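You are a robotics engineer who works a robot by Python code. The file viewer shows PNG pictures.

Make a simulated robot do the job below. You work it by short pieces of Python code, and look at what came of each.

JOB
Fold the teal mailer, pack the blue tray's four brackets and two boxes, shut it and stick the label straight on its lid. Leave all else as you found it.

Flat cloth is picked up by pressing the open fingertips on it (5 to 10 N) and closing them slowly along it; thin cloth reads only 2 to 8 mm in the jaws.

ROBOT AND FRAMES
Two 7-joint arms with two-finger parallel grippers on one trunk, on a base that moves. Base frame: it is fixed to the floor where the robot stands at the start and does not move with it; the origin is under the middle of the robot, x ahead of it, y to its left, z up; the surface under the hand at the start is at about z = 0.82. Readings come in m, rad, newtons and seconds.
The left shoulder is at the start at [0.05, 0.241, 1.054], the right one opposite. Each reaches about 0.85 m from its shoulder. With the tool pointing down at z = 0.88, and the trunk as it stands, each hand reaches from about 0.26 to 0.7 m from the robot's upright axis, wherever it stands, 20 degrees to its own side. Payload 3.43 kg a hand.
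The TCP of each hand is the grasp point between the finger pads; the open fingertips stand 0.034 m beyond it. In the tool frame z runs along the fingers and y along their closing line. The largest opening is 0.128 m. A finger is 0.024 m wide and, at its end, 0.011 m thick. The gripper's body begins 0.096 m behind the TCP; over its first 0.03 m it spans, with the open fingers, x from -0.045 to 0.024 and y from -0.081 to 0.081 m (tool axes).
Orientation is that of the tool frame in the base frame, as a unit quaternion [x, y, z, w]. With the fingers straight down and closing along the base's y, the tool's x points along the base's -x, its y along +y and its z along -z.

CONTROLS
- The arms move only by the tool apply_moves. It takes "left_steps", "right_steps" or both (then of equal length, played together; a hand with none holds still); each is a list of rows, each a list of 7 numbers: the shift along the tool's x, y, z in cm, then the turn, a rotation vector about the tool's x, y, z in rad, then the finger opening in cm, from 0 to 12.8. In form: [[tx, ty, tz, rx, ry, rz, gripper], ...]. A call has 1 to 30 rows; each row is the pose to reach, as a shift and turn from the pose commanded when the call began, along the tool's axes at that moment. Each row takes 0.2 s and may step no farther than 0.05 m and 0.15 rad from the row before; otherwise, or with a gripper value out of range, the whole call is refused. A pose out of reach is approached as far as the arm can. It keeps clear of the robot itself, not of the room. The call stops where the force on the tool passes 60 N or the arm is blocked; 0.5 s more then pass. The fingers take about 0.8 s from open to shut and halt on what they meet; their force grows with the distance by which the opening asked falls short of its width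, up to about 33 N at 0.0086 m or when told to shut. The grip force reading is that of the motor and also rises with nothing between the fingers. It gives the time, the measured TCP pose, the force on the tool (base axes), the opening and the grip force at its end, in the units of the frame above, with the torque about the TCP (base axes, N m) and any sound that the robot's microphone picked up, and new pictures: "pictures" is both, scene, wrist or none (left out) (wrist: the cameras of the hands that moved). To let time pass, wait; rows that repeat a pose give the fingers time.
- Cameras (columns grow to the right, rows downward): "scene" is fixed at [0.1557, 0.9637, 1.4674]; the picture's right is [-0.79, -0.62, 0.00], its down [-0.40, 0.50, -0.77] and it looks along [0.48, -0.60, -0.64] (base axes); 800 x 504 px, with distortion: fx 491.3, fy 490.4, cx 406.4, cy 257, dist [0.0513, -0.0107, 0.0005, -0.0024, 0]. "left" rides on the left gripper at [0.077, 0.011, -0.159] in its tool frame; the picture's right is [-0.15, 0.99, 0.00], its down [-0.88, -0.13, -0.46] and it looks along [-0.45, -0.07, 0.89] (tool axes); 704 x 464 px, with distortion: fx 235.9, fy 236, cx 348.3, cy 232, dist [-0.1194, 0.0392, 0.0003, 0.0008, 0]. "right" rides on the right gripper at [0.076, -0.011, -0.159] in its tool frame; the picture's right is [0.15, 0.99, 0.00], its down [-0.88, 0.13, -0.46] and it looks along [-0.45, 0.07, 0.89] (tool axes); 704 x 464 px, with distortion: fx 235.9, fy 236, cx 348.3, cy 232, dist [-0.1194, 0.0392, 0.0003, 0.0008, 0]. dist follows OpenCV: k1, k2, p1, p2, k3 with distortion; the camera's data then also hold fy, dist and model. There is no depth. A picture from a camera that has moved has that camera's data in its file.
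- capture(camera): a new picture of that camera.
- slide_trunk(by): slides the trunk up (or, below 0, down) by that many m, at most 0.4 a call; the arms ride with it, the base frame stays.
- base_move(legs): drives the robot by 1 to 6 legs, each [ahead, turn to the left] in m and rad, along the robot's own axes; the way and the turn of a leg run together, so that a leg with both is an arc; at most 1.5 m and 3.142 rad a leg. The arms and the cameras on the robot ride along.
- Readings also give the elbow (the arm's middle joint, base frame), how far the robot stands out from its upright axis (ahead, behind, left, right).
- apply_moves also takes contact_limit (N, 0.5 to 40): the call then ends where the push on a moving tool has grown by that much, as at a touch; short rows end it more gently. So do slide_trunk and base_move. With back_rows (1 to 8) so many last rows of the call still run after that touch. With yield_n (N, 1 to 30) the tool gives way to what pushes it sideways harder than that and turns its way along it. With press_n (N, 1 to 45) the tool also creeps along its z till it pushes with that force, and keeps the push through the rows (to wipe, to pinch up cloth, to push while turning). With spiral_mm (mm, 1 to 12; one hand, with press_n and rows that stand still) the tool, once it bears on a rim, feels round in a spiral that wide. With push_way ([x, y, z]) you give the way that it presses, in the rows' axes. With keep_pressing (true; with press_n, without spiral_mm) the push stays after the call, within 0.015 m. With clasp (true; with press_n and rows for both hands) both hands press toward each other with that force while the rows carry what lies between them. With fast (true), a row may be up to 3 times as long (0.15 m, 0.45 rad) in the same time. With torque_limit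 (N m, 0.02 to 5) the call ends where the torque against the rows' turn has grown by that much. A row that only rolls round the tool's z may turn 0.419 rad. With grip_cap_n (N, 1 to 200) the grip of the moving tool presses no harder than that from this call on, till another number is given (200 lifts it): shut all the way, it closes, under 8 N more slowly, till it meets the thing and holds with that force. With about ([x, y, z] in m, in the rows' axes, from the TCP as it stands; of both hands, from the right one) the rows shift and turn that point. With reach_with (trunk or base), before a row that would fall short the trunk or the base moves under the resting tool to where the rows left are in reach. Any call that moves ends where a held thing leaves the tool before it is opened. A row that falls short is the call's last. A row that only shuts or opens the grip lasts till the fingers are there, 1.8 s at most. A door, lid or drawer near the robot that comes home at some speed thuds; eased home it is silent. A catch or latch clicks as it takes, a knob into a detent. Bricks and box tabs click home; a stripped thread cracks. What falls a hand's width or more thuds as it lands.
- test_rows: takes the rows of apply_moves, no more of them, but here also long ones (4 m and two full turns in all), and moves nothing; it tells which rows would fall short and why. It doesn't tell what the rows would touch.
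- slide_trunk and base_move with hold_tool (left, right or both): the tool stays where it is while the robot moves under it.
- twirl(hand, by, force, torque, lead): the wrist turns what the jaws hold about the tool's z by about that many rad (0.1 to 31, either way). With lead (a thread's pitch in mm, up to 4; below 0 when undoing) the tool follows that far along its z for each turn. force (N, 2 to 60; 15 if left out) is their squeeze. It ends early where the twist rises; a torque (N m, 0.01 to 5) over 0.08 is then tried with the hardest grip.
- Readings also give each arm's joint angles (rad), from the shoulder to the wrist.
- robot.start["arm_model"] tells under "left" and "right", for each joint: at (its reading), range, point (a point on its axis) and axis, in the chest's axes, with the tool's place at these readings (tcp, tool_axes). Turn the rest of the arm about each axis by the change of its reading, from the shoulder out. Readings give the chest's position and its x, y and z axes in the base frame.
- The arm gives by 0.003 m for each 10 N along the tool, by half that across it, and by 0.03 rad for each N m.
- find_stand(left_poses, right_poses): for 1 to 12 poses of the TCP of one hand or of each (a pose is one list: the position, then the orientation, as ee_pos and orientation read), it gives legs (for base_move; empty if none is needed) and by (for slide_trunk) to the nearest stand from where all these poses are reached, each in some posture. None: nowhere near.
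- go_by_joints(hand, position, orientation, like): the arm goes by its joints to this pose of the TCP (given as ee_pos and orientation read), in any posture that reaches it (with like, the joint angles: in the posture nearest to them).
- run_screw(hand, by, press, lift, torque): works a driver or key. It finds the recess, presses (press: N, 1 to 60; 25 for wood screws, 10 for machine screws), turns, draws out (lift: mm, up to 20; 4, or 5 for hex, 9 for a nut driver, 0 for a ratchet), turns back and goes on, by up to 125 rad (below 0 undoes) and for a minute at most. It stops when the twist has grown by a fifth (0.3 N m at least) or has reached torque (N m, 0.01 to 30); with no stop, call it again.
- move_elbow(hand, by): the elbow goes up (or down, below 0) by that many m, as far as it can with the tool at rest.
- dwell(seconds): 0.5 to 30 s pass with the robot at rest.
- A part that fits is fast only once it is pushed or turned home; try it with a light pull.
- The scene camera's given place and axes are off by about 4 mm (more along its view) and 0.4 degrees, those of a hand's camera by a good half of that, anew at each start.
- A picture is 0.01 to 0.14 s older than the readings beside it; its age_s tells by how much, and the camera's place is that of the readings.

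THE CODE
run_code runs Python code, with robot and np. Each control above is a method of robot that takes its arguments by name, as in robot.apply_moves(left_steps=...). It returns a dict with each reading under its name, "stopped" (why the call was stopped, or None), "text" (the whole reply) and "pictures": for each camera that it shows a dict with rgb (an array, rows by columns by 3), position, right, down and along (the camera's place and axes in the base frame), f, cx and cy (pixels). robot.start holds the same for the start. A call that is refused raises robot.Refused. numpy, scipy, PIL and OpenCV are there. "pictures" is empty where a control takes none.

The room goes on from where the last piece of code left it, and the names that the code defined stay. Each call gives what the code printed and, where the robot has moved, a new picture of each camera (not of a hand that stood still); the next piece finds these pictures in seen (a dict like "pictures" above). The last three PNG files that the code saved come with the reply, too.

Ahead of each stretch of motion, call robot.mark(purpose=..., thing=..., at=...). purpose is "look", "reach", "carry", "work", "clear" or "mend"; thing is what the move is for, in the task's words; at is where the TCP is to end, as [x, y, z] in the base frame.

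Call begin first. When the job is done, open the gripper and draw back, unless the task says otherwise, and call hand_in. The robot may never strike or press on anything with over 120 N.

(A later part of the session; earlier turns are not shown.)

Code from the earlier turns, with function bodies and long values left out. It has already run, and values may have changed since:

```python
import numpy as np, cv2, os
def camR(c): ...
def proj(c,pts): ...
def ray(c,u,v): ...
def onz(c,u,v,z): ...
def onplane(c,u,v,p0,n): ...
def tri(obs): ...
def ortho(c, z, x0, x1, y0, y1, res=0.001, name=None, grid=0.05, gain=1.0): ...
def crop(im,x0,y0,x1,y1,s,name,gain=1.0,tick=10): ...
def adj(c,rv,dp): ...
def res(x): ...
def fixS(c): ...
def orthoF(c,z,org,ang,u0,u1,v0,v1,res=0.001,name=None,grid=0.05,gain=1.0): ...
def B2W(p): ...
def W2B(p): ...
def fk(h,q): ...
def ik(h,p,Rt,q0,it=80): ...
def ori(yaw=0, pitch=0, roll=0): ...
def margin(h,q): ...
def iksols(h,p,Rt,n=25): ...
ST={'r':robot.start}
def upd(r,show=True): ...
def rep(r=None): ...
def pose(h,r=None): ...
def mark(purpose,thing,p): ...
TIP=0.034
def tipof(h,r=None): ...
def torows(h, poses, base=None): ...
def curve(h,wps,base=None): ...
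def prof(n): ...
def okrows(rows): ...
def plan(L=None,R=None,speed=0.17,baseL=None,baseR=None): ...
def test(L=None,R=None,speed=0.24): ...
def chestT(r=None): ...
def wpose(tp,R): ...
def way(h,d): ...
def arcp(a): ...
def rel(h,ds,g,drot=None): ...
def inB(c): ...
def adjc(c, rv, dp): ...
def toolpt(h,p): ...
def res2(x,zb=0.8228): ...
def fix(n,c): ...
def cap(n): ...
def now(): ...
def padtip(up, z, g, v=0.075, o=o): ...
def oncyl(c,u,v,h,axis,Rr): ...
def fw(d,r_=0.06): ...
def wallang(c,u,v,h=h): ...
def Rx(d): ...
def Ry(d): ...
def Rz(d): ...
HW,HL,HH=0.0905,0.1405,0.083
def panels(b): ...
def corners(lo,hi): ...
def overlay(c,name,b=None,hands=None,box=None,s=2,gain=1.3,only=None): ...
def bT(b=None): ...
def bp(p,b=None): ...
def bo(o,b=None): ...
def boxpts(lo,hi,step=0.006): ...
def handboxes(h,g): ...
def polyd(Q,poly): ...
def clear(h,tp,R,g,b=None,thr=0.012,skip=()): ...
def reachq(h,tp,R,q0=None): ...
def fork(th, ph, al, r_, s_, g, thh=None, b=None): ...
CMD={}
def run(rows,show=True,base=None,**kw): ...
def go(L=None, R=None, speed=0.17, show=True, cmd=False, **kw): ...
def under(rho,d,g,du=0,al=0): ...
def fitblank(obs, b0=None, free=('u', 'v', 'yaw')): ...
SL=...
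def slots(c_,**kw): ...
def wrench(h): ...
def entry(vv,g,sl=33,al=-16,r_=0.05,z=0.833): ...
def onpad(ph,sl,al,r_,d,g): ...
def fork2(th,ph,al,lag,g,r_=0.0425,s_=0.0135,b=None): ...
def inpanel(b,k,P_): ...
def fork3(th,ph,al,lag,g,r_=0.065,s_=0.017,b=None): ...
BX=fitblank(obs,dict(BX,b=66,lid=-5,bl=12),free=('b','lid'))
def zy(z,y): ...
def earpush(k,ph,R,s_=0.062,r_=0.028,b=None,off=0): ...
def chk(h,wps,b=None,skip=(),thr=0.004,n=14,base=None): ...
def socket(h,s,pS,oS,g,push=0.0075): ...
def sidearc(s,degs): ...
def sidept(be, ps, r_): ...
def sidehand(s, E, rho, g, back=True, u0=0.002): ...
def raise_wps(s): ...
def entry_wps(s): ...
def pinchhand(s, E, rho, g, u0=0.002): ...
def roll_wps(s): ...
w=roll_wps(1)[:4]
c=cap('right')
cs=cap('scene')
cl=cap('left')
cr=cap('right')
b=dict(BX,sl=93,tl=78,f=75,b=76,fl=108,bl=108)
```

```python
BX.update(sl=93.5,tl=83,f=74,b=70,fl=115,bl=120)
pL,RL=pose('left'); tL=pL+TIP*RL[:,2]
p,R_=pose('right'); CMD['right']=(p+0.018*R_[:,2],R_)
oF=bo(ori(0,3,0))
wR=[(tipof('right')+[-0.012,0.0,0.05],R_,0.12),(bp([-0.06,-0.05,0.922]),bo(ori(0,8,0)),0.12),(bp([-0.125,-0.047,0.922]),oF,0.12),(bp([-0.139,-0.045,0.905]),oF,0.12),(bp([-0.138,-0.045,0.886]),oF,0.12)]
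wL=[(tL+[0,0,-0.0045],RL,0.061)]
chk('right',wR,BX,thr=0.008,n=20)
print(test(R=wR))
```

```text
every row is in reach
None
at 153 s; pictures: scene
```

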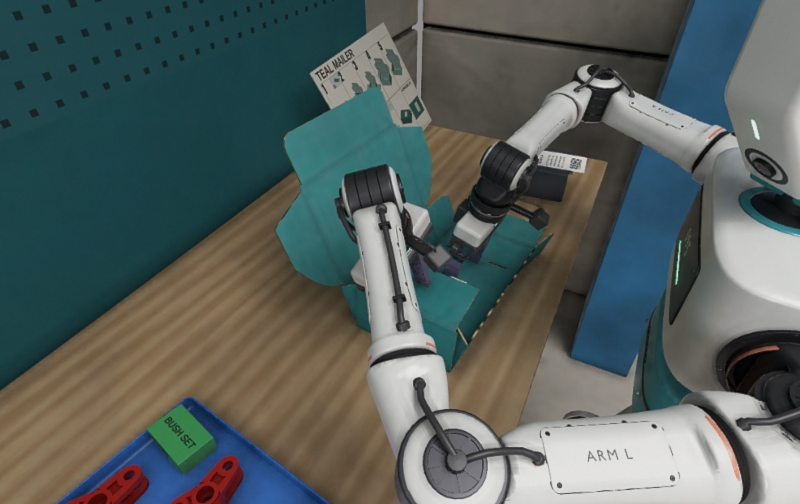

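```python
wL=[(tL+[0,0,-0.0045],RL,0.058)]
mark('reach','front wall of the mailer',wR[-1][0]-TIP*oF[:,2])
r=go(L=wL,R=wR,speed=0.14,cmd=True)
w=[(bp([-0.1055,-0.045,0.886]),oF,0.12)]
mark('work','front wall of the mailer',w[-1][0]-TIP*oF[:,2])
r=go(R=w,speed=0.04)
cs=cap('scene'); cl=cap('left'); cr=cap('right')
b=dict(BX,f=89,fl=90)
overlay(cl,'l.png',b,None,box=(100,20,450,300),s=4,gain=1.6,only=('f','fl','base','tl','sl'))
overlay(cs,'s.png',b,None,box=(250,60,600,400),s=3.5,only=('f','fl','base','tl','sl','lid'))
```

```text
t 155.8 stopped: None
 l tcp[0.0072 0.1103 0.9364] tip[0.006  0.0974 0.9049] z[-0.036 -0.378 -0.925] y[ 0.11   0.919 -0.38 ] F[-1.1  1.6  4.3] gap 0.0591 gf 0.4 q[ 1.55  0.64 -1.24  1.58  1.81 -1.6   0.86]
 r tcp[-0.1558 -0.0441  0.9255] tip[-0.1546 -0.0444  0.8915] z[ 0.035 -0.008 -0.999] y[ 0.105  0.994 -0.004] F[ 0.9  0.3 -0.2] gap 0.1208 gf 0.0 q[ 1.88  0.41 -1.51  2.07 -1.27  1.6  -1.35]
 >> left joints allow a turn about the tool's z of: [3.84, -2.269] | right joints allow a turn about the tool's z of: [5.411, -1.571]
t 157.3 stopped: None
 l tcp[0.009  0.1097 0.9376] tip[0.0079 0.0968 0.9062] z[-0.03  -0.379 -0.925] y[ 0.109  0.919 -0.38 ] F[2.8 1.4 5.9] gap 0.0589 gf 0.1 q[ 1.55  0.64 -1.23  1.57  1.81 -1.6   0.85]
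 r tcp[-0.1226 -0.0477  0.9197] tip[-0.1209 -0.0477  0.8857] z[ 0.051  0.002 -0.999] y[0.101 0.995 0.007] F[-6.2 -2.1  3.7] gap 0.1208 gf 0.1 q[ 1.85  0.43 -1.53  1.99 -1.32  1.61 -1.46]
 >> right joints allow a turn about the tool's z of: [5.236, -1.571]
at 158 s; pictures: scene, right, l.png, s.png
```

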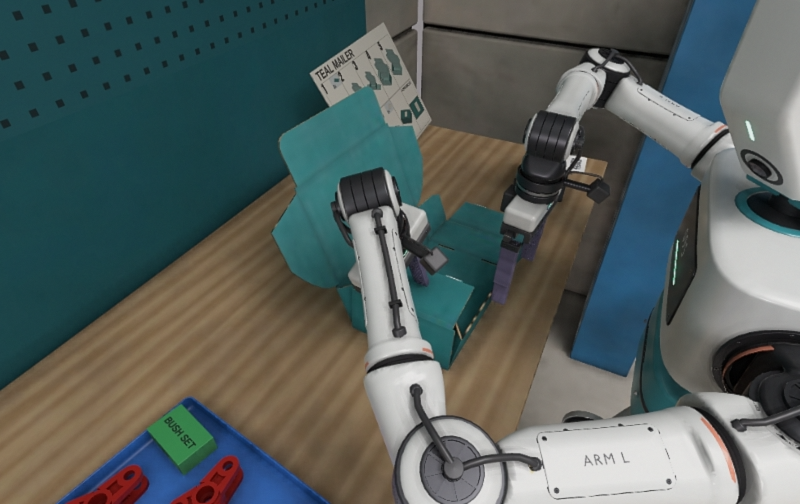

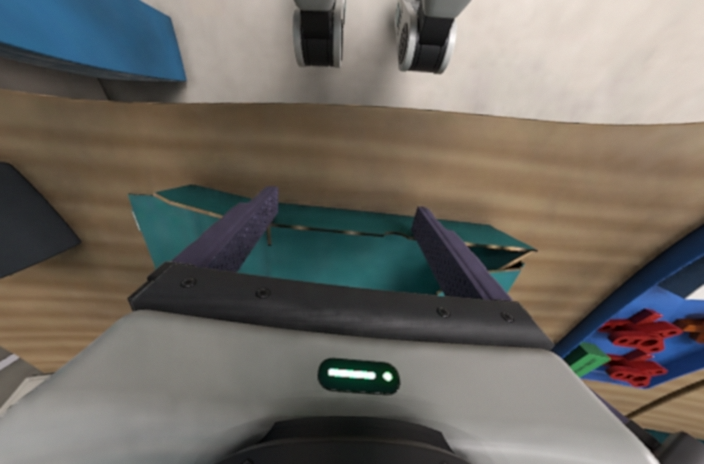

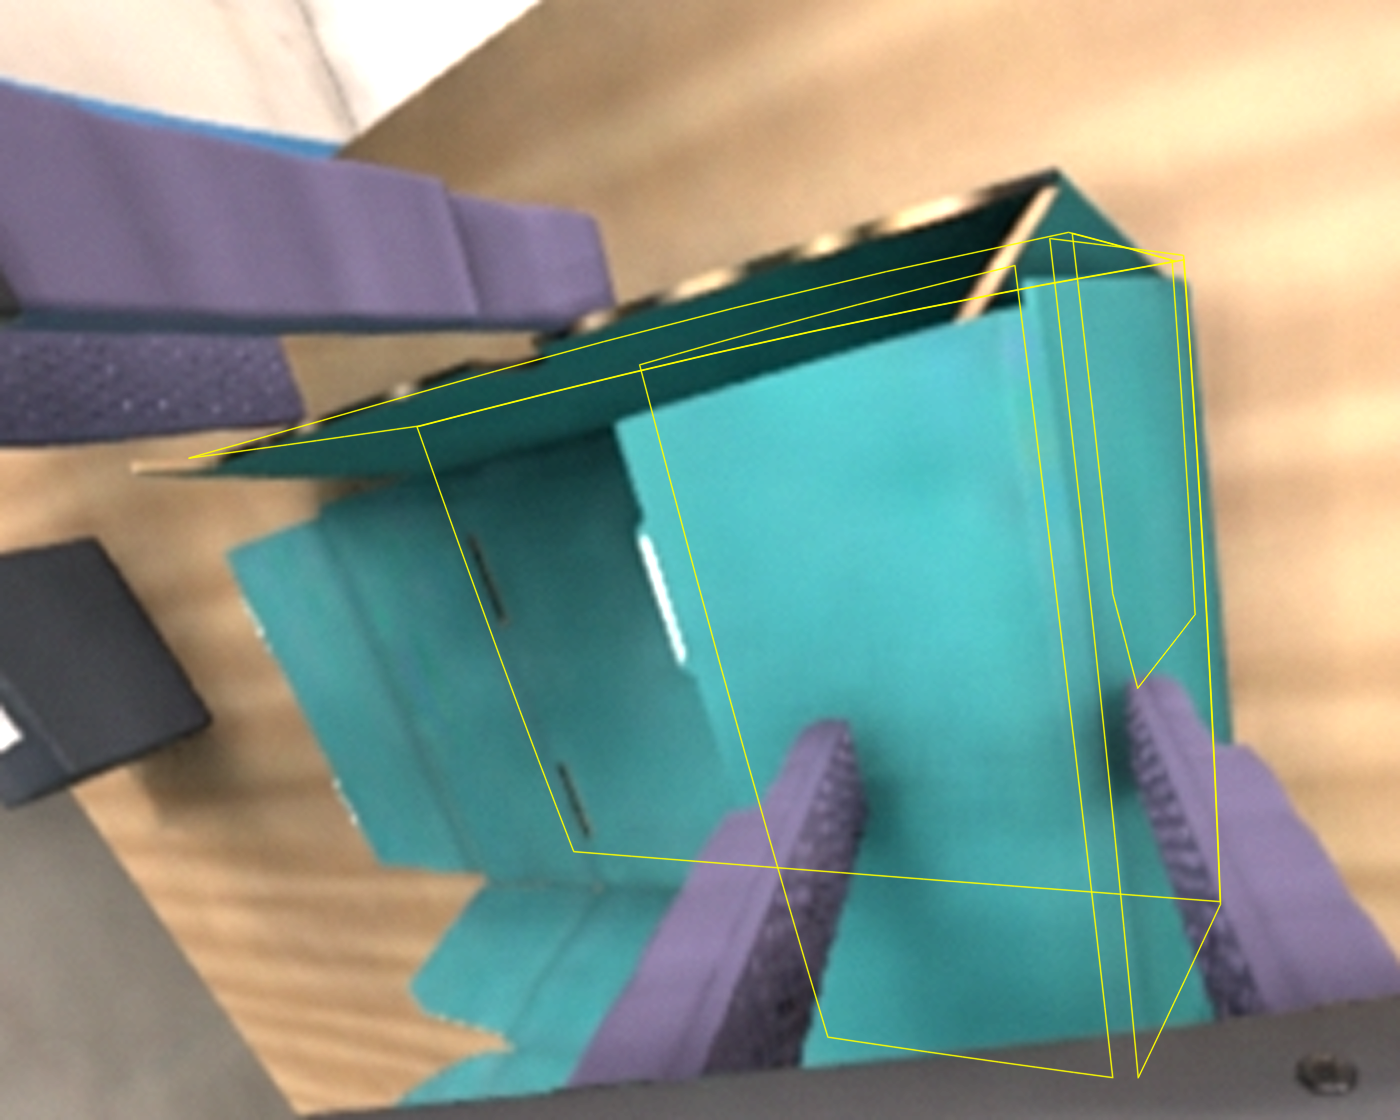

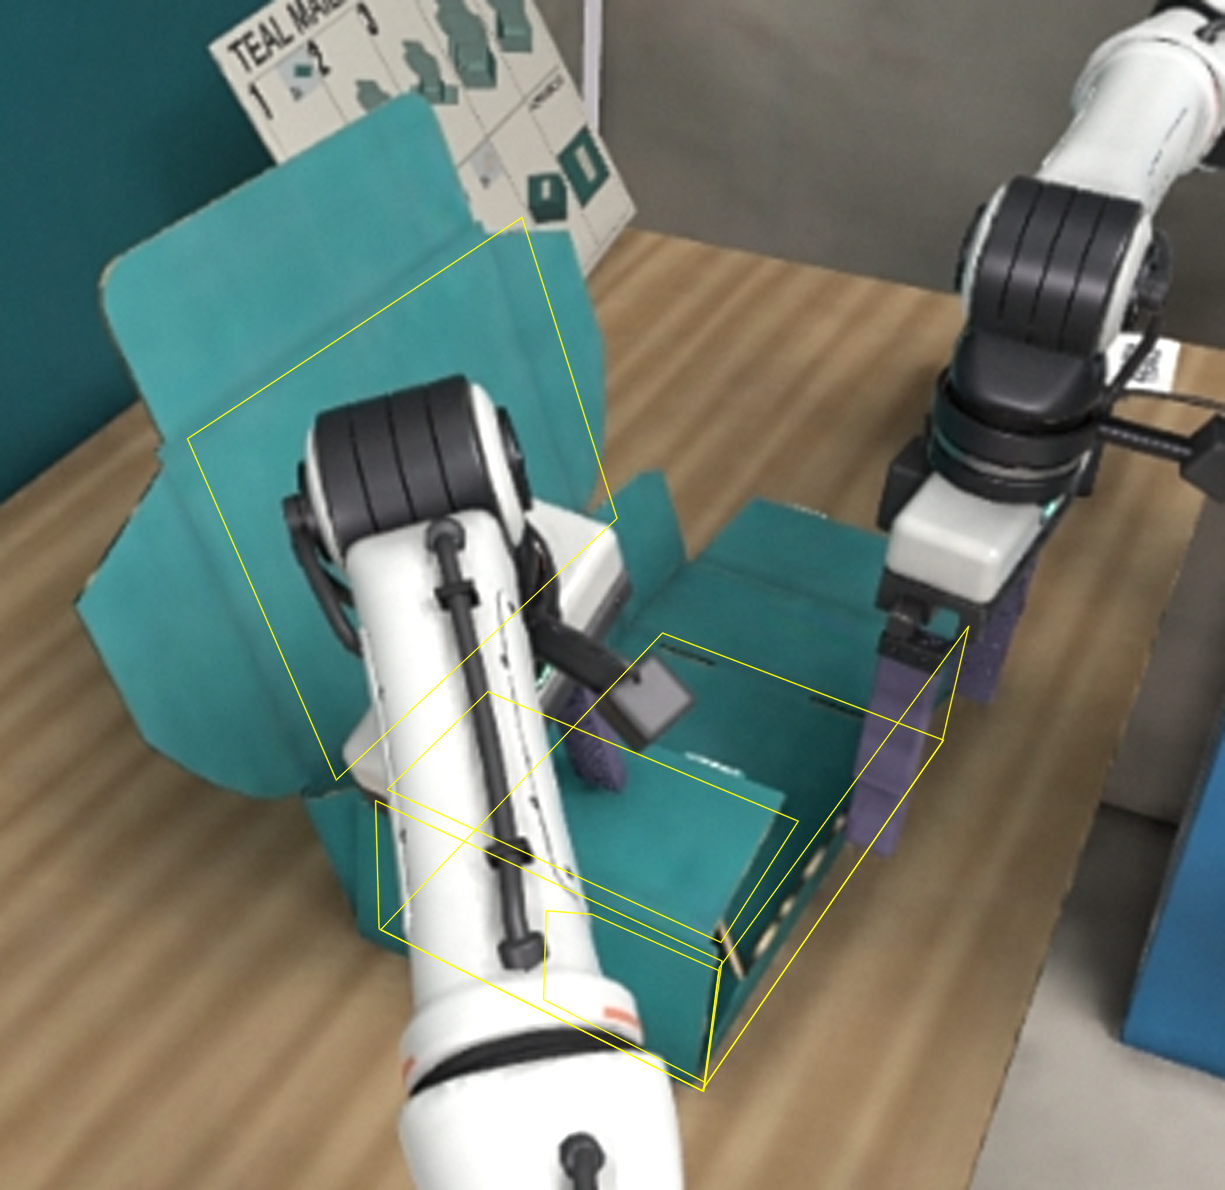

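```python
crop(cl['rgb'],310,40,410,130,10,'l.png',1.8)
crop(cr['rgb'],460,215,560,305,10,'r.png',2.2)
crop(cs['rgb'],420,280,500,380,10,'s.png',1.8)
```

```text
at 158 s; pictures: l.png, r.png, s.png
```

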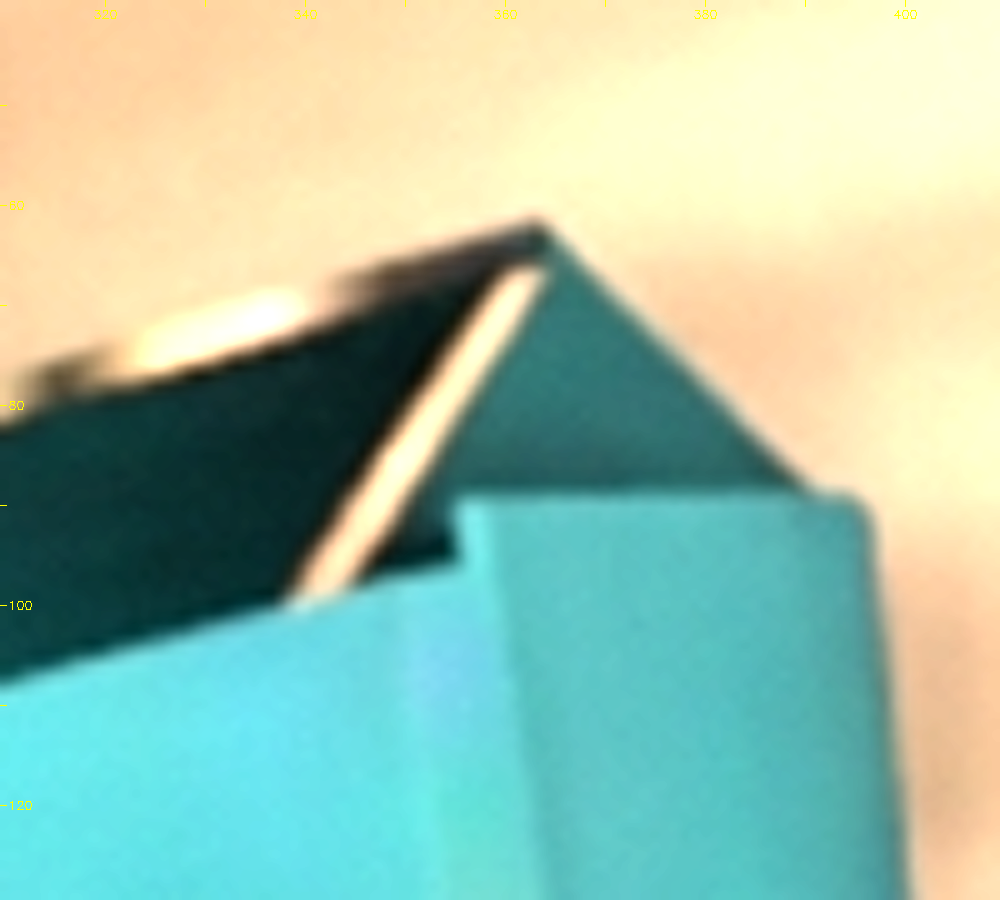

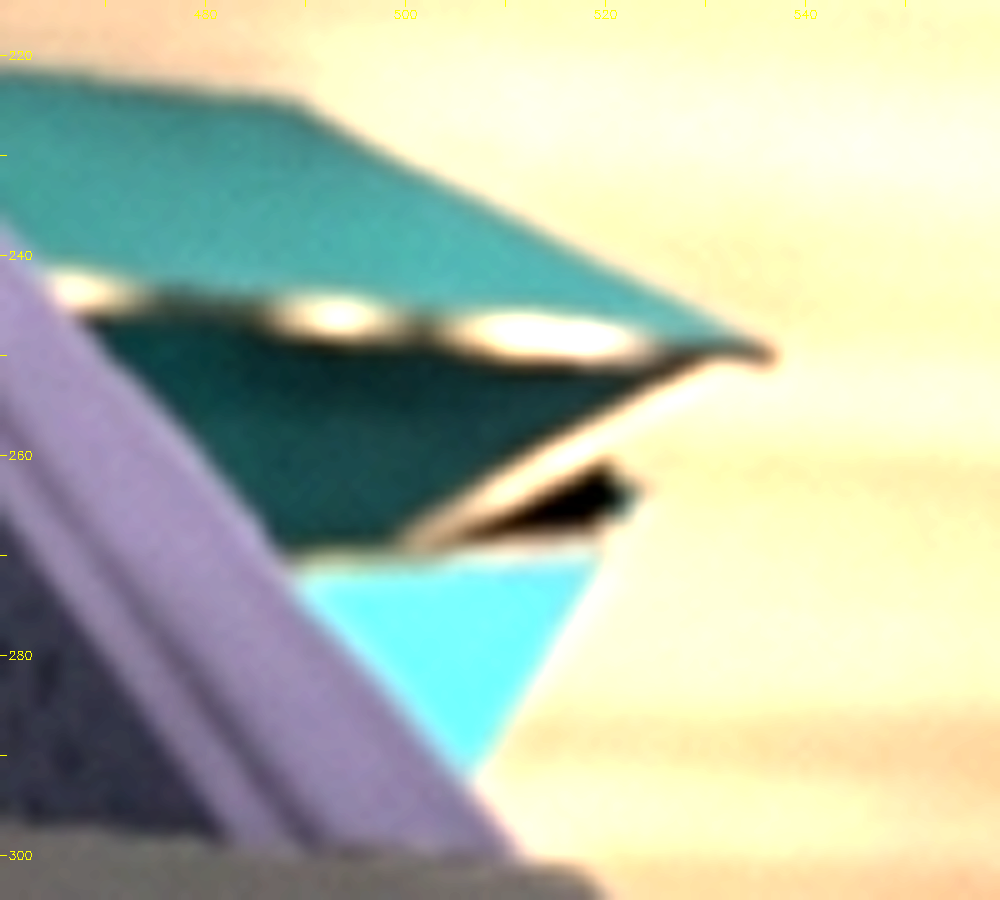

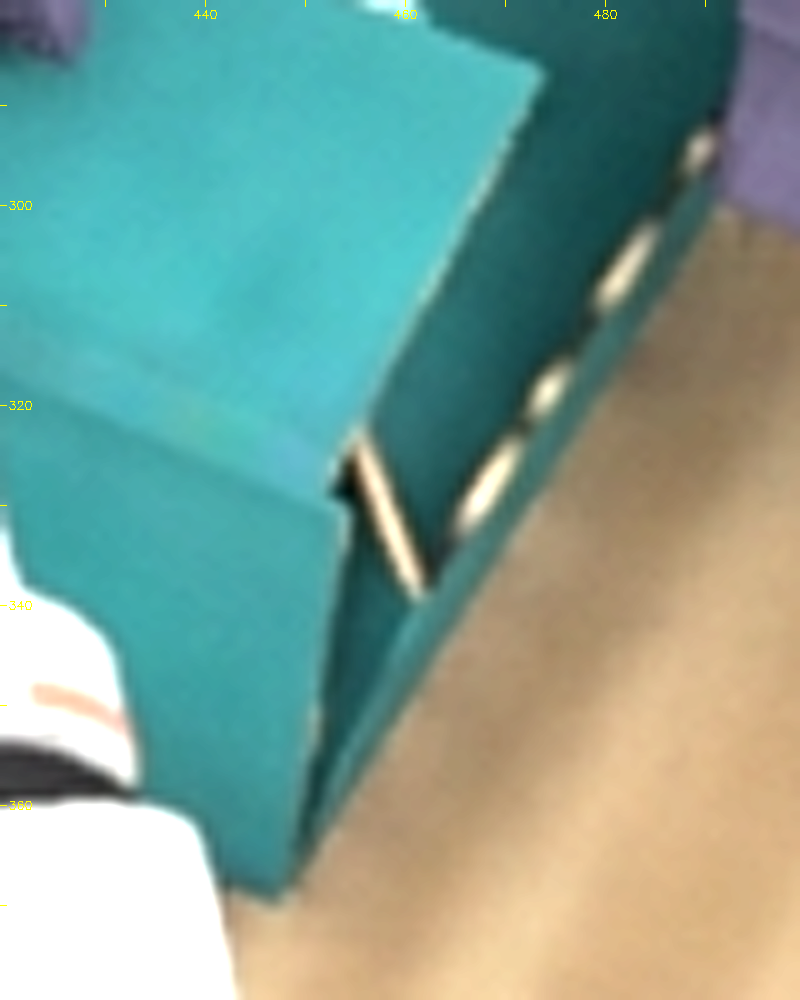

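```python
print(SL)
P=lambda x,y:(100+x/4-0.4,20+y/4-0.4)
obs=slots(cl,FRf=P(472,535),FRb=P(505,625),BRf=P(560,763),BRb=P(589,836)) if 'FRf' in SL else None
S=lambda x,y:(250+x/3.5-0.36,60+y/3.5-0.36)
obs+=slots(cs,BRb=S(660,647),BRf=S(717,664),FRb=S(812,700))
obs+=[(cs,'base',(-HW-0.001,HL+0.005),(447.3,369.3)),(cl,'base',(-HW-0.001,HL+0.005),(395.0,89))]
b=fitblank(obs)
BX.update(u=b['u'],v=b['v'],yaw=b['yaw'])
def loc(p): 
    q=Rz(-BX['yaw'])@(np.asarray(p)-[BX['u'],BX['v'],0]); return np.round(q-[0,0,0.823],4)
for n,o in dict(owtop=[(cl,357.5,89.5),(cr,523.5,263.5),(cs,454.3,330.5)],owbot=[(cl,395.5,89),(cs,447.3,370)],fwtop=[(cl,363.5,61.3),(cr,536.5,250)],earh=[(cl,362,66.5),(cr,532,251),(cs,461.5,339)],earu=[(cl,341.5,99.5),(cr,502,268),(cs,455.5,323)],iw=[(cl,253.5,125.5),(cs,473.7,286.5)],iw0=[(cl,354.5,96),(cr,519,270),(cs,452.3,328.5)]).items():
    p,res=tri(o); print(n,loc(p),np.round(res,1).tolist())
pL,RL=pose('left'); g=ST['r']['left_finger_gap']; print('inner pad edge',loc(tipof('left')-RL[:,1]*g/2),'outer',loc(tipof('left')+RL[:,1]*g/2))
print('right tip',loc(tipof('right')))
```

```text
{'BLb': (0.066, 0.1366), 'BLf': (0.03, 0.1366), 'FLb': (-0.03, 0.1366), 'FLf': (-0.0667, 0.1366), 'BRb': (0.066, -0.1366), 'BRf': (0.03, -0.1366), 'FRb': (-0.03, -0.1366), 'FRf': (-0.0667, -0.1366)}
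{'u': np.float64(0.0039), 'v': np.float64(-0.0141), 'yaw': np.float64(-3.7435)} res [-1.8  0.4 -1.1  0.7 -1.1  0.4 -0.7  0.8  0.4 -0.4 -0.3  0.2 -0.6 -0.8  0.2  1.   1.6 -0.4]
owtop [-0.0911  0.1342  0.0827] [[-1.1, 0.2], [0.5, -0.5], [-0.5, 0.1]]
owbot [-0.0911  0.1444 -0.0006] [[0.2, 0.3], [0.2, -0.0]]
fwtop [-0.1067  0.1415  0.081 ] [[-0.3, 1.1], [0.6, -0.5]]
earh [-0.105   0.1393  0.0785] [[-0.3, -0.1], [0.5, -1.6], [-0.9, -0.7]]
earu [-0.085   0.1176  0.0799] [[-3.0, 4.3], [2.8, -2.9], [-0.8, 0.2]]
iw [-0.0844  0.0492  0.1002] [[-0.8, 0.1], [-0.2, 0.3]]
iw0 [-0.0863  0.1318  0.084 ] [[-0.7, 1.9], [1.4, -2.3], [-0.7, -0.7]]
inner pad edge [-0.0047  0.0837  0.0943] outer [-0.0018  0.1381  0.072 ]
right tip [-0.1223 -0.0417  0.0627]
at 158 s; pictures: none, as the robot has not moved
```

```python
BX.update(sl=97.5,tl=74,f=80,fl=130)
pc,Rc=CMD['left']; tc=pc+TIP*Rc[:,2]
print('cmd tip local',loc(tc),'meas',loc(tipof('left')))
Rn=bo(ori(0,0,-22))
tn=bp(np.array([-0.003,loc(tc)[1]+0.0125,tc[2]+0.0005]))
mark('mend','left side wall of the mailer',tn-TIP*Rn[:,2])
r=go(L=[(tn,Rn,0.058)],speed=0.025,cmd=True)
oF=bo(ori(0,2,0))
w=[(bp([-0.1075,-0.042,0.884]),oF,0.12)]
mark('work','front wall of the mailer',w[-1][0]-TIP*oF[:,2])
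r=go(R=w,speed=0.025,cmd=True,contact_limit=4)
cs=cap('scene'); cl=cap('left'); cr=cap('right')
b=dict(BX,f=89,fl=90,sl=89,tl=80)
overlay(cl,'l.png',b,None,box=(100,20,450,300),s=4,gain=1.6,only=('f','fl','base','tl','sl'))
overlay(cs,'s.png',b,None,box=(250,60,600,400),s=3.5,only=('f','fl','base','tl','sl','lid'))
```

```text
cmd tip local [-0.0043  0.1105  0.0778] meas [-0.0032  0.1109  0.0832]
t 158.8 stopped: None
 l tcp[0.0086 0.1201 0.9392] tip[0.0076 0.1064 0.9081] z[-0.031 -0.405 -0.914] y[ 0.064  0.912 -0.406] F[-2.3 -1.5  9.3] gap 0.0596 gf 3.0 q[ 1.54  0.68 -1.22  1.58  1.83 -1.59  0.87]
 r tcp[-0.1194 -0.0489  0.92  ] tip[-0.1175 -0.049   0.8861] z[ 0.054 -0.003 -0.999] y[0.115 0.993 0.003] F[-0.1  0.   0.1] gap 0.121 gf 0.2 q[ 1.85  0.42 -1.54  1.99 -1.33  1.61 -1.45]
 >> left joints allow a turn about the tool's z of: [3.84, -2.094]
t 160.4 stopped: stopped in row 5 (right hand): the force on the tool changed by as much as was asked; the commanded pose now lies on the row's line, as far along as the tool got
 l tcp[0.0089 0.1208 0.9397] tip[0.0078 0.1068 0.9087] z[-0.031 -0.412 -0.911] y[ 0.067  0.908 -0.413] F[-0.8  2.2  4.5] gap 0.059 gf 0.3 q[ 1.54  0.68 -1.21  1.58  1.83 -1.59  0.87]
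 r tcp[-0.1096 -0.0484  0.9173] tip[-0.1084 -0.0483  0.8833] z[ 0.035  0.003 -0.999] y[0.073 0.997 0.005] F[-1.1  0.1 -0.2] gap 0.121 gf 0.1 q[ 1.83  0.43 -1.53  1.95 -1.33  1.61 -1.53]
 >> right joints allow a turn about the tool's z of: [5.236, -1.396] | stopped in row 5 (right hand): the force on the tool changed by as much as was asked; the commanded pose now lies on the row's line, as far along as the tool got
at 160 s; pictures: scene, right, left, l.png, s.png
```

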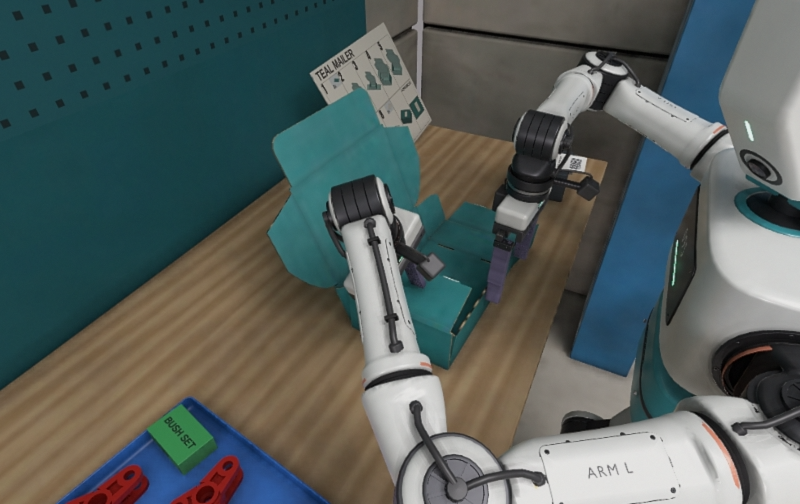

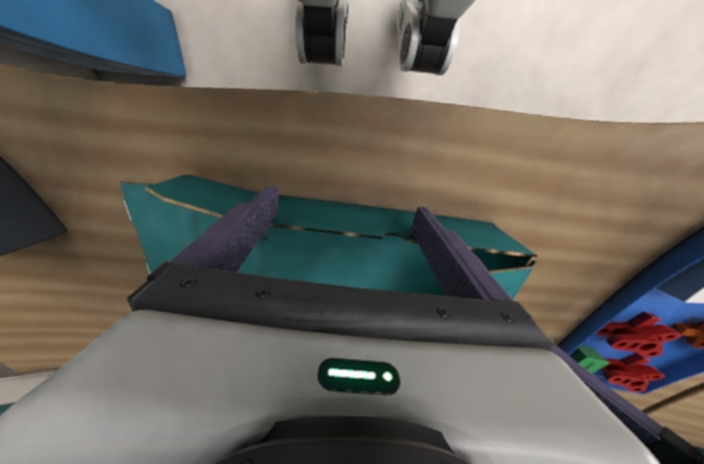

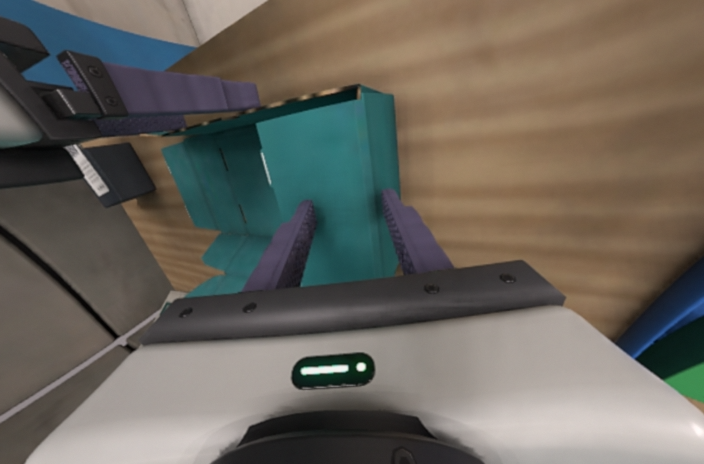

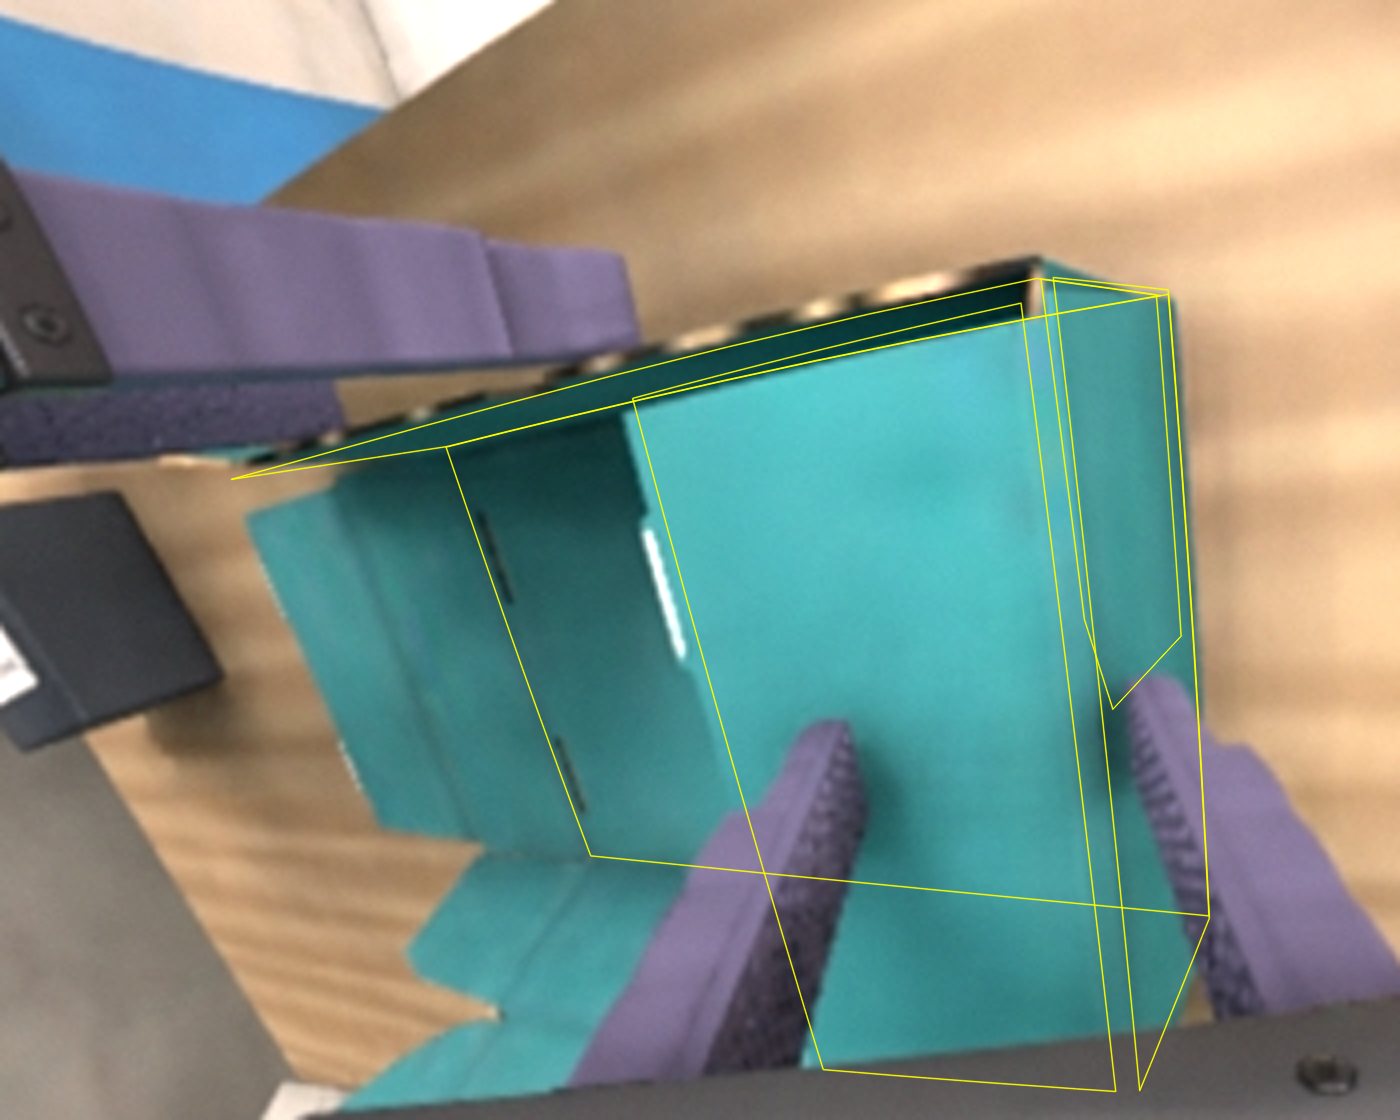

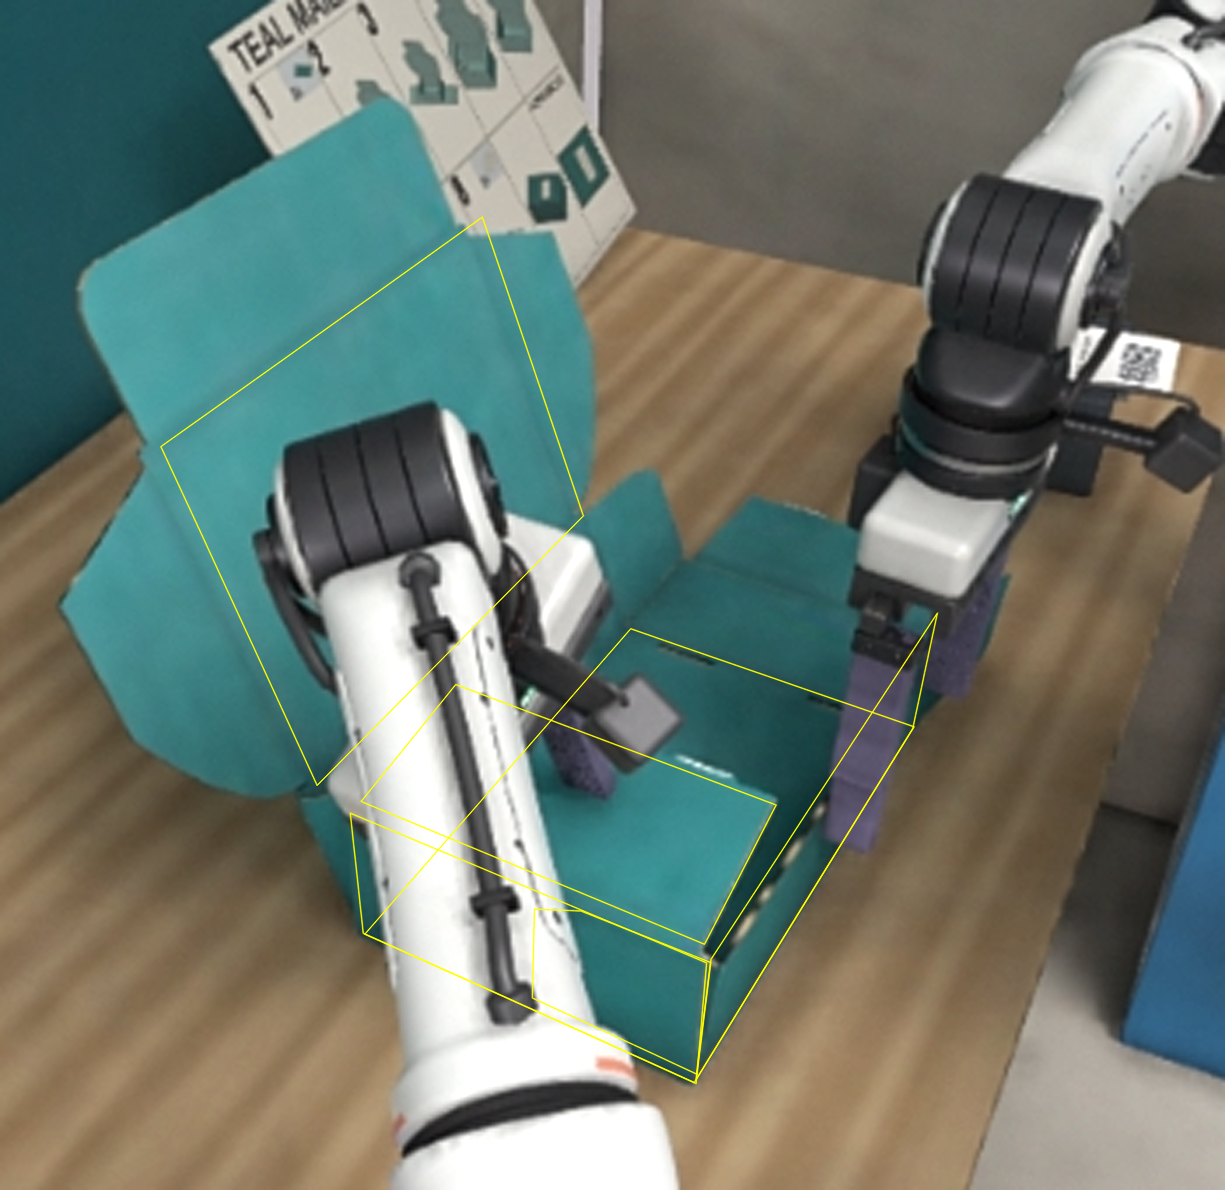

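```python
def padedges(h,s):
    p,R=pose(h); g=ST['r'][h+'_finger_gap']; yo=s*R[:,1]
    return loc(tipof(h)-yo*g/2),loc(tipof(h)+yo*g/2)
print(padedges('left',1))
for n,o in dict(owtop=[(cl,*P(1045,283)),(cr,535,258)]).items():
    p,res=tri(o); print(n,loc(p),np.round(res,1).tolist())
def twotip(s,K,O,u0=-0.003):
    # K, O: inner and outer pad edge as (distance out from the middle, z)
    K=np.array(K); O=np.array(O); d=O-K; g=np.linalg.norm(d); rho=np.degrees(np.arctan2(-d[1],d[0]))
    m=(K+O)/2
    return (bp(np.array([u0,s*m[0],m[1]])),bo(ori(0,0,-s*rho)),g)
for ps in (75,80,90,100,115,135,160,180): print(ps,np.round(sidept(90,ps,0.043),4))
```

```text
(array([-0.0042,  0.094 ,  0.0979]), array([-0.0037,  0.1477,  0.0735]))
owtop [-0.0918  0.1413  0.08  ] [[0.3, -1.1], [-0.6, 0.6]]
75 [0.0975 0.9266]
80 [0.0962 0.9228]
90 [0.0946 0.9149]
100 [0.0943 0.907 ]
115 [0.0964 0.8953]
135 [0.1035 0.8814]
160 [0.1181 0.8688]
180 [0.1325 0.864 ]
at 160 s; pictures: none, as the robot has not moved
```

```python
w=[twotip(1,sidept(89,ps,0.0435),O) for ps,O in ((90,(0.1485,0.892)),(101,(0.1485,0.888)),(116,(0.148,0.882)))]
print([round(x[2],4) for x in w], loc(CMD['left'][0]+TIP*CMD['left'][1][:,2]), [loc(x[0]) for x in w])
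mark('work','left side wall of the mailer',w[-1][0]-TIP*w[-1][1][:,2])
r=go(L=w,speed=0.025,cmd=True,contact_limit=12)
print(padedges('left',1))
cs=cap('scene'); cl=cap('left'); cr=cap('right')
b=dict(BX,f=89,fl=90,sl=89,tl=116,b=80)
overlay(cl,'l.png',b,None,box=(100,20,450,300),s=4,gain=1.6,only=('f','fl','base','tl','sl'))
overlay(cs,'s.png',b,None,box=(250,60,600,400),s=3.5,only=('f','fl','base','tl','sl','lid'))
```

```text
[np.float64(0.0579), np.float64(0.0565), np.float64(0.0523)] [-0.003   0.123   0.0783] [array([-0.003 ,  0.1221,  0.0809]), array([-0.003 ,  0.1219,  0.0745]), array([-0.003 ,  0.1227,  0.0656])]
t 162.9 stopped: stopped in row 10 (left hand): the force on the tool changed by as much as was asked; the commanded pose now lies on the row's line, as far along as the tool got
 l tcp[0.0095 0.1173 0.9429] tip[0.0088 0.104  0.9116] z[-0.023 -0.393 -0.919] y[ 0.07   0.917 -0.393] F[-0.3  0.7  4.5] gap 0.0563 gf 0.6 q[ 1.55  0.66 -1.21  1.58  1.82 -1.6   0.88]
 r tcp[-0.1098 -0.0484  0.9173] tip[-0.1087 -0.0483  0.8833] z[ 0.035  0.003 -0.999] y[0.073 0.997 0.005] F[0.1 0.4 0.6] gap 0.121 gf 0.0 q[ 1.83  0.43 -1.53  1.95 -1.33  1.61 -1.53]
 >> left joints allow a turn about the tool's z of: [3.84, -2.094] | stopped in row 10 (left hand): the force on the tool changed by as much as was asked; the commanded pose now lies on the row's line, as far along as the tool got
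(array([-0.0031,  0.0923,  0.0997]), array([-0.0026,  0.144 ,  0.0776]))
at 163 s; pictures: scene, left, l.png, s.png
```

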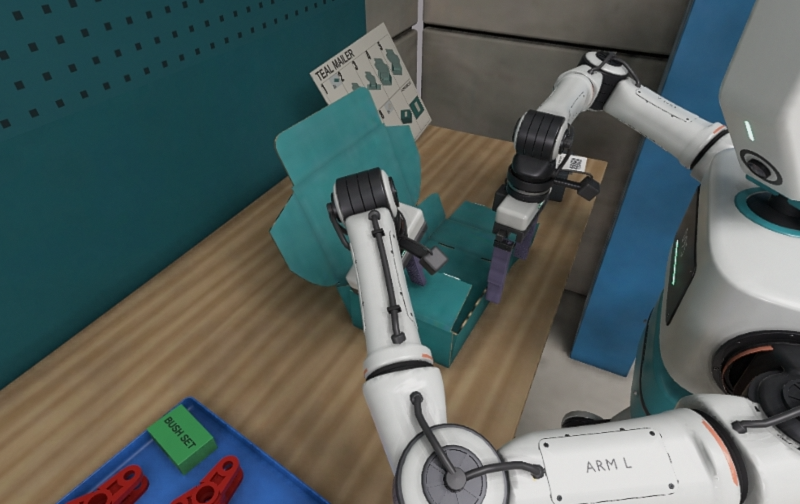

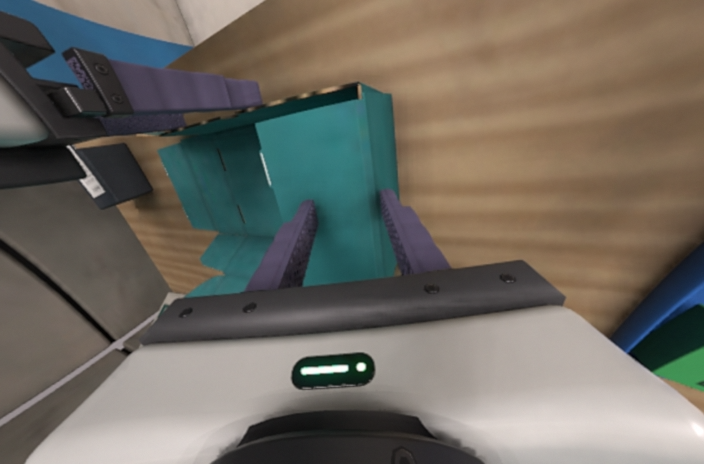

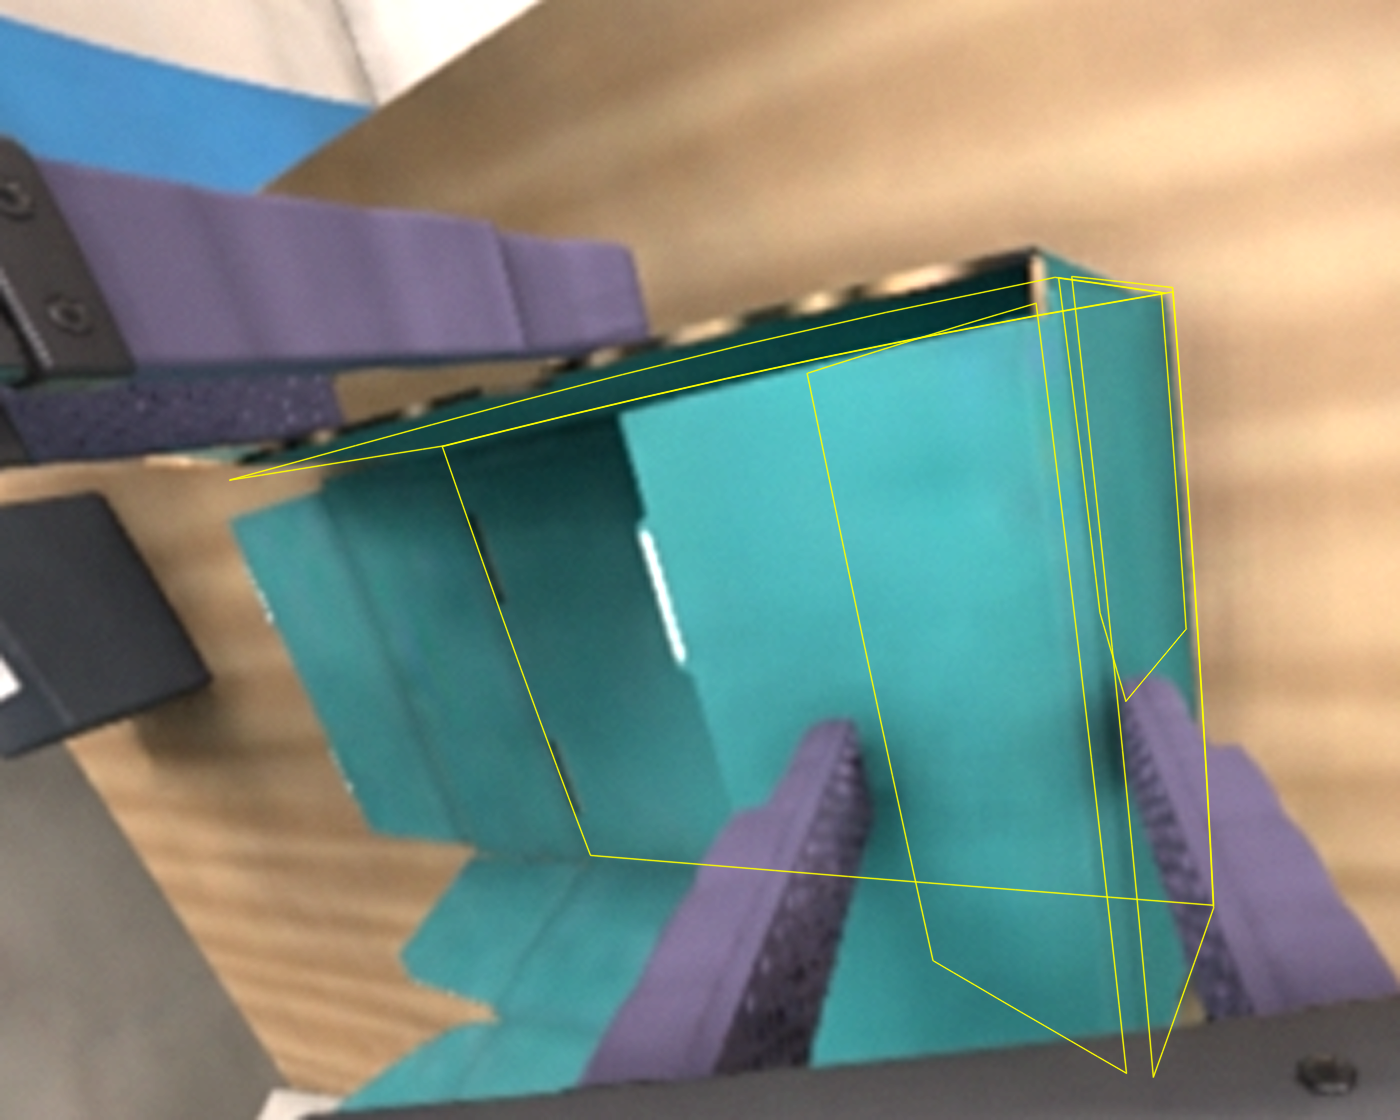

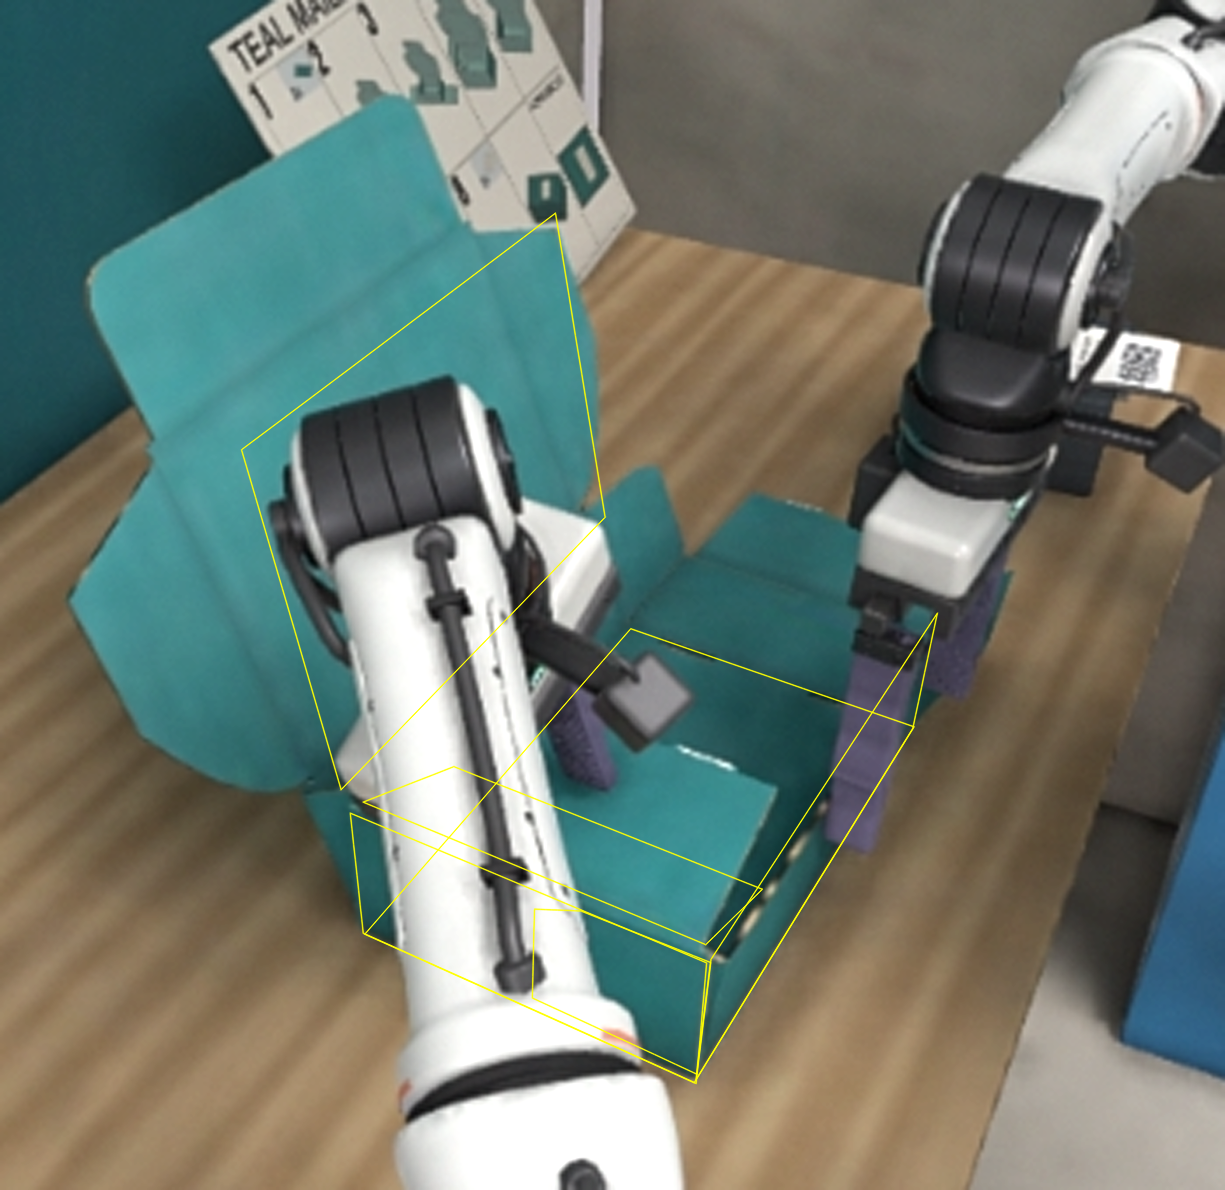

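```python
obs=slots(cl,FRf=P(474,513),FRb=P(503,604),BRf=P(552,738),BRb=P(581,812))+slots(cs,BRb=S(661,644),BRf=S(717,661),FRb=S(811,695))
obs+=[(cs,'base',(-HW-0.001,HL+0.004),S(697,1080)),(cl,'base',(-HW-0.001,HL+0.004),P(1165,293))]
b=fitblank(obs); BX.update(u=b['u'],v=b['v'],yaw=b['yaw'],f=87,fl=90,sl=90.5,tl=79,b=68)
overlay(cs,'s.png',BX,None,box=(250,60,600,400),s=3.5,only=('b','br','wr','wl','base','lid','tuck','fr'))
overlay(cl,'l.png',BX,None,box=(130,90,330,320),s=5,gain=1.6,only=('b','br','wr','base','fr','sr','tr'))
print([ (k,np.round(W2B(ST['r'][k]),3)) for k in ST['r'] if 'elbow' in k])
```

```text
{'u': np.float64(0.0053), 'v': np.float64(-0.0169), 'yaw': np.float64(-3.4248)} res [-1.1 -0.1 -0.4 -0.3 -0.3 -0.  -0.6 -0.  -0.3 -0.5 -0.8 -0.  -0.8 -0.5 -0.6 -0.   0.5 -0.5]
[('left_elbow', array([-0.175,  0.42 ,  1.059])), ('right_elbow', array([-0.148, -0.348,  1.137]))]
at 163 s; pictures: s.png, l.png
```

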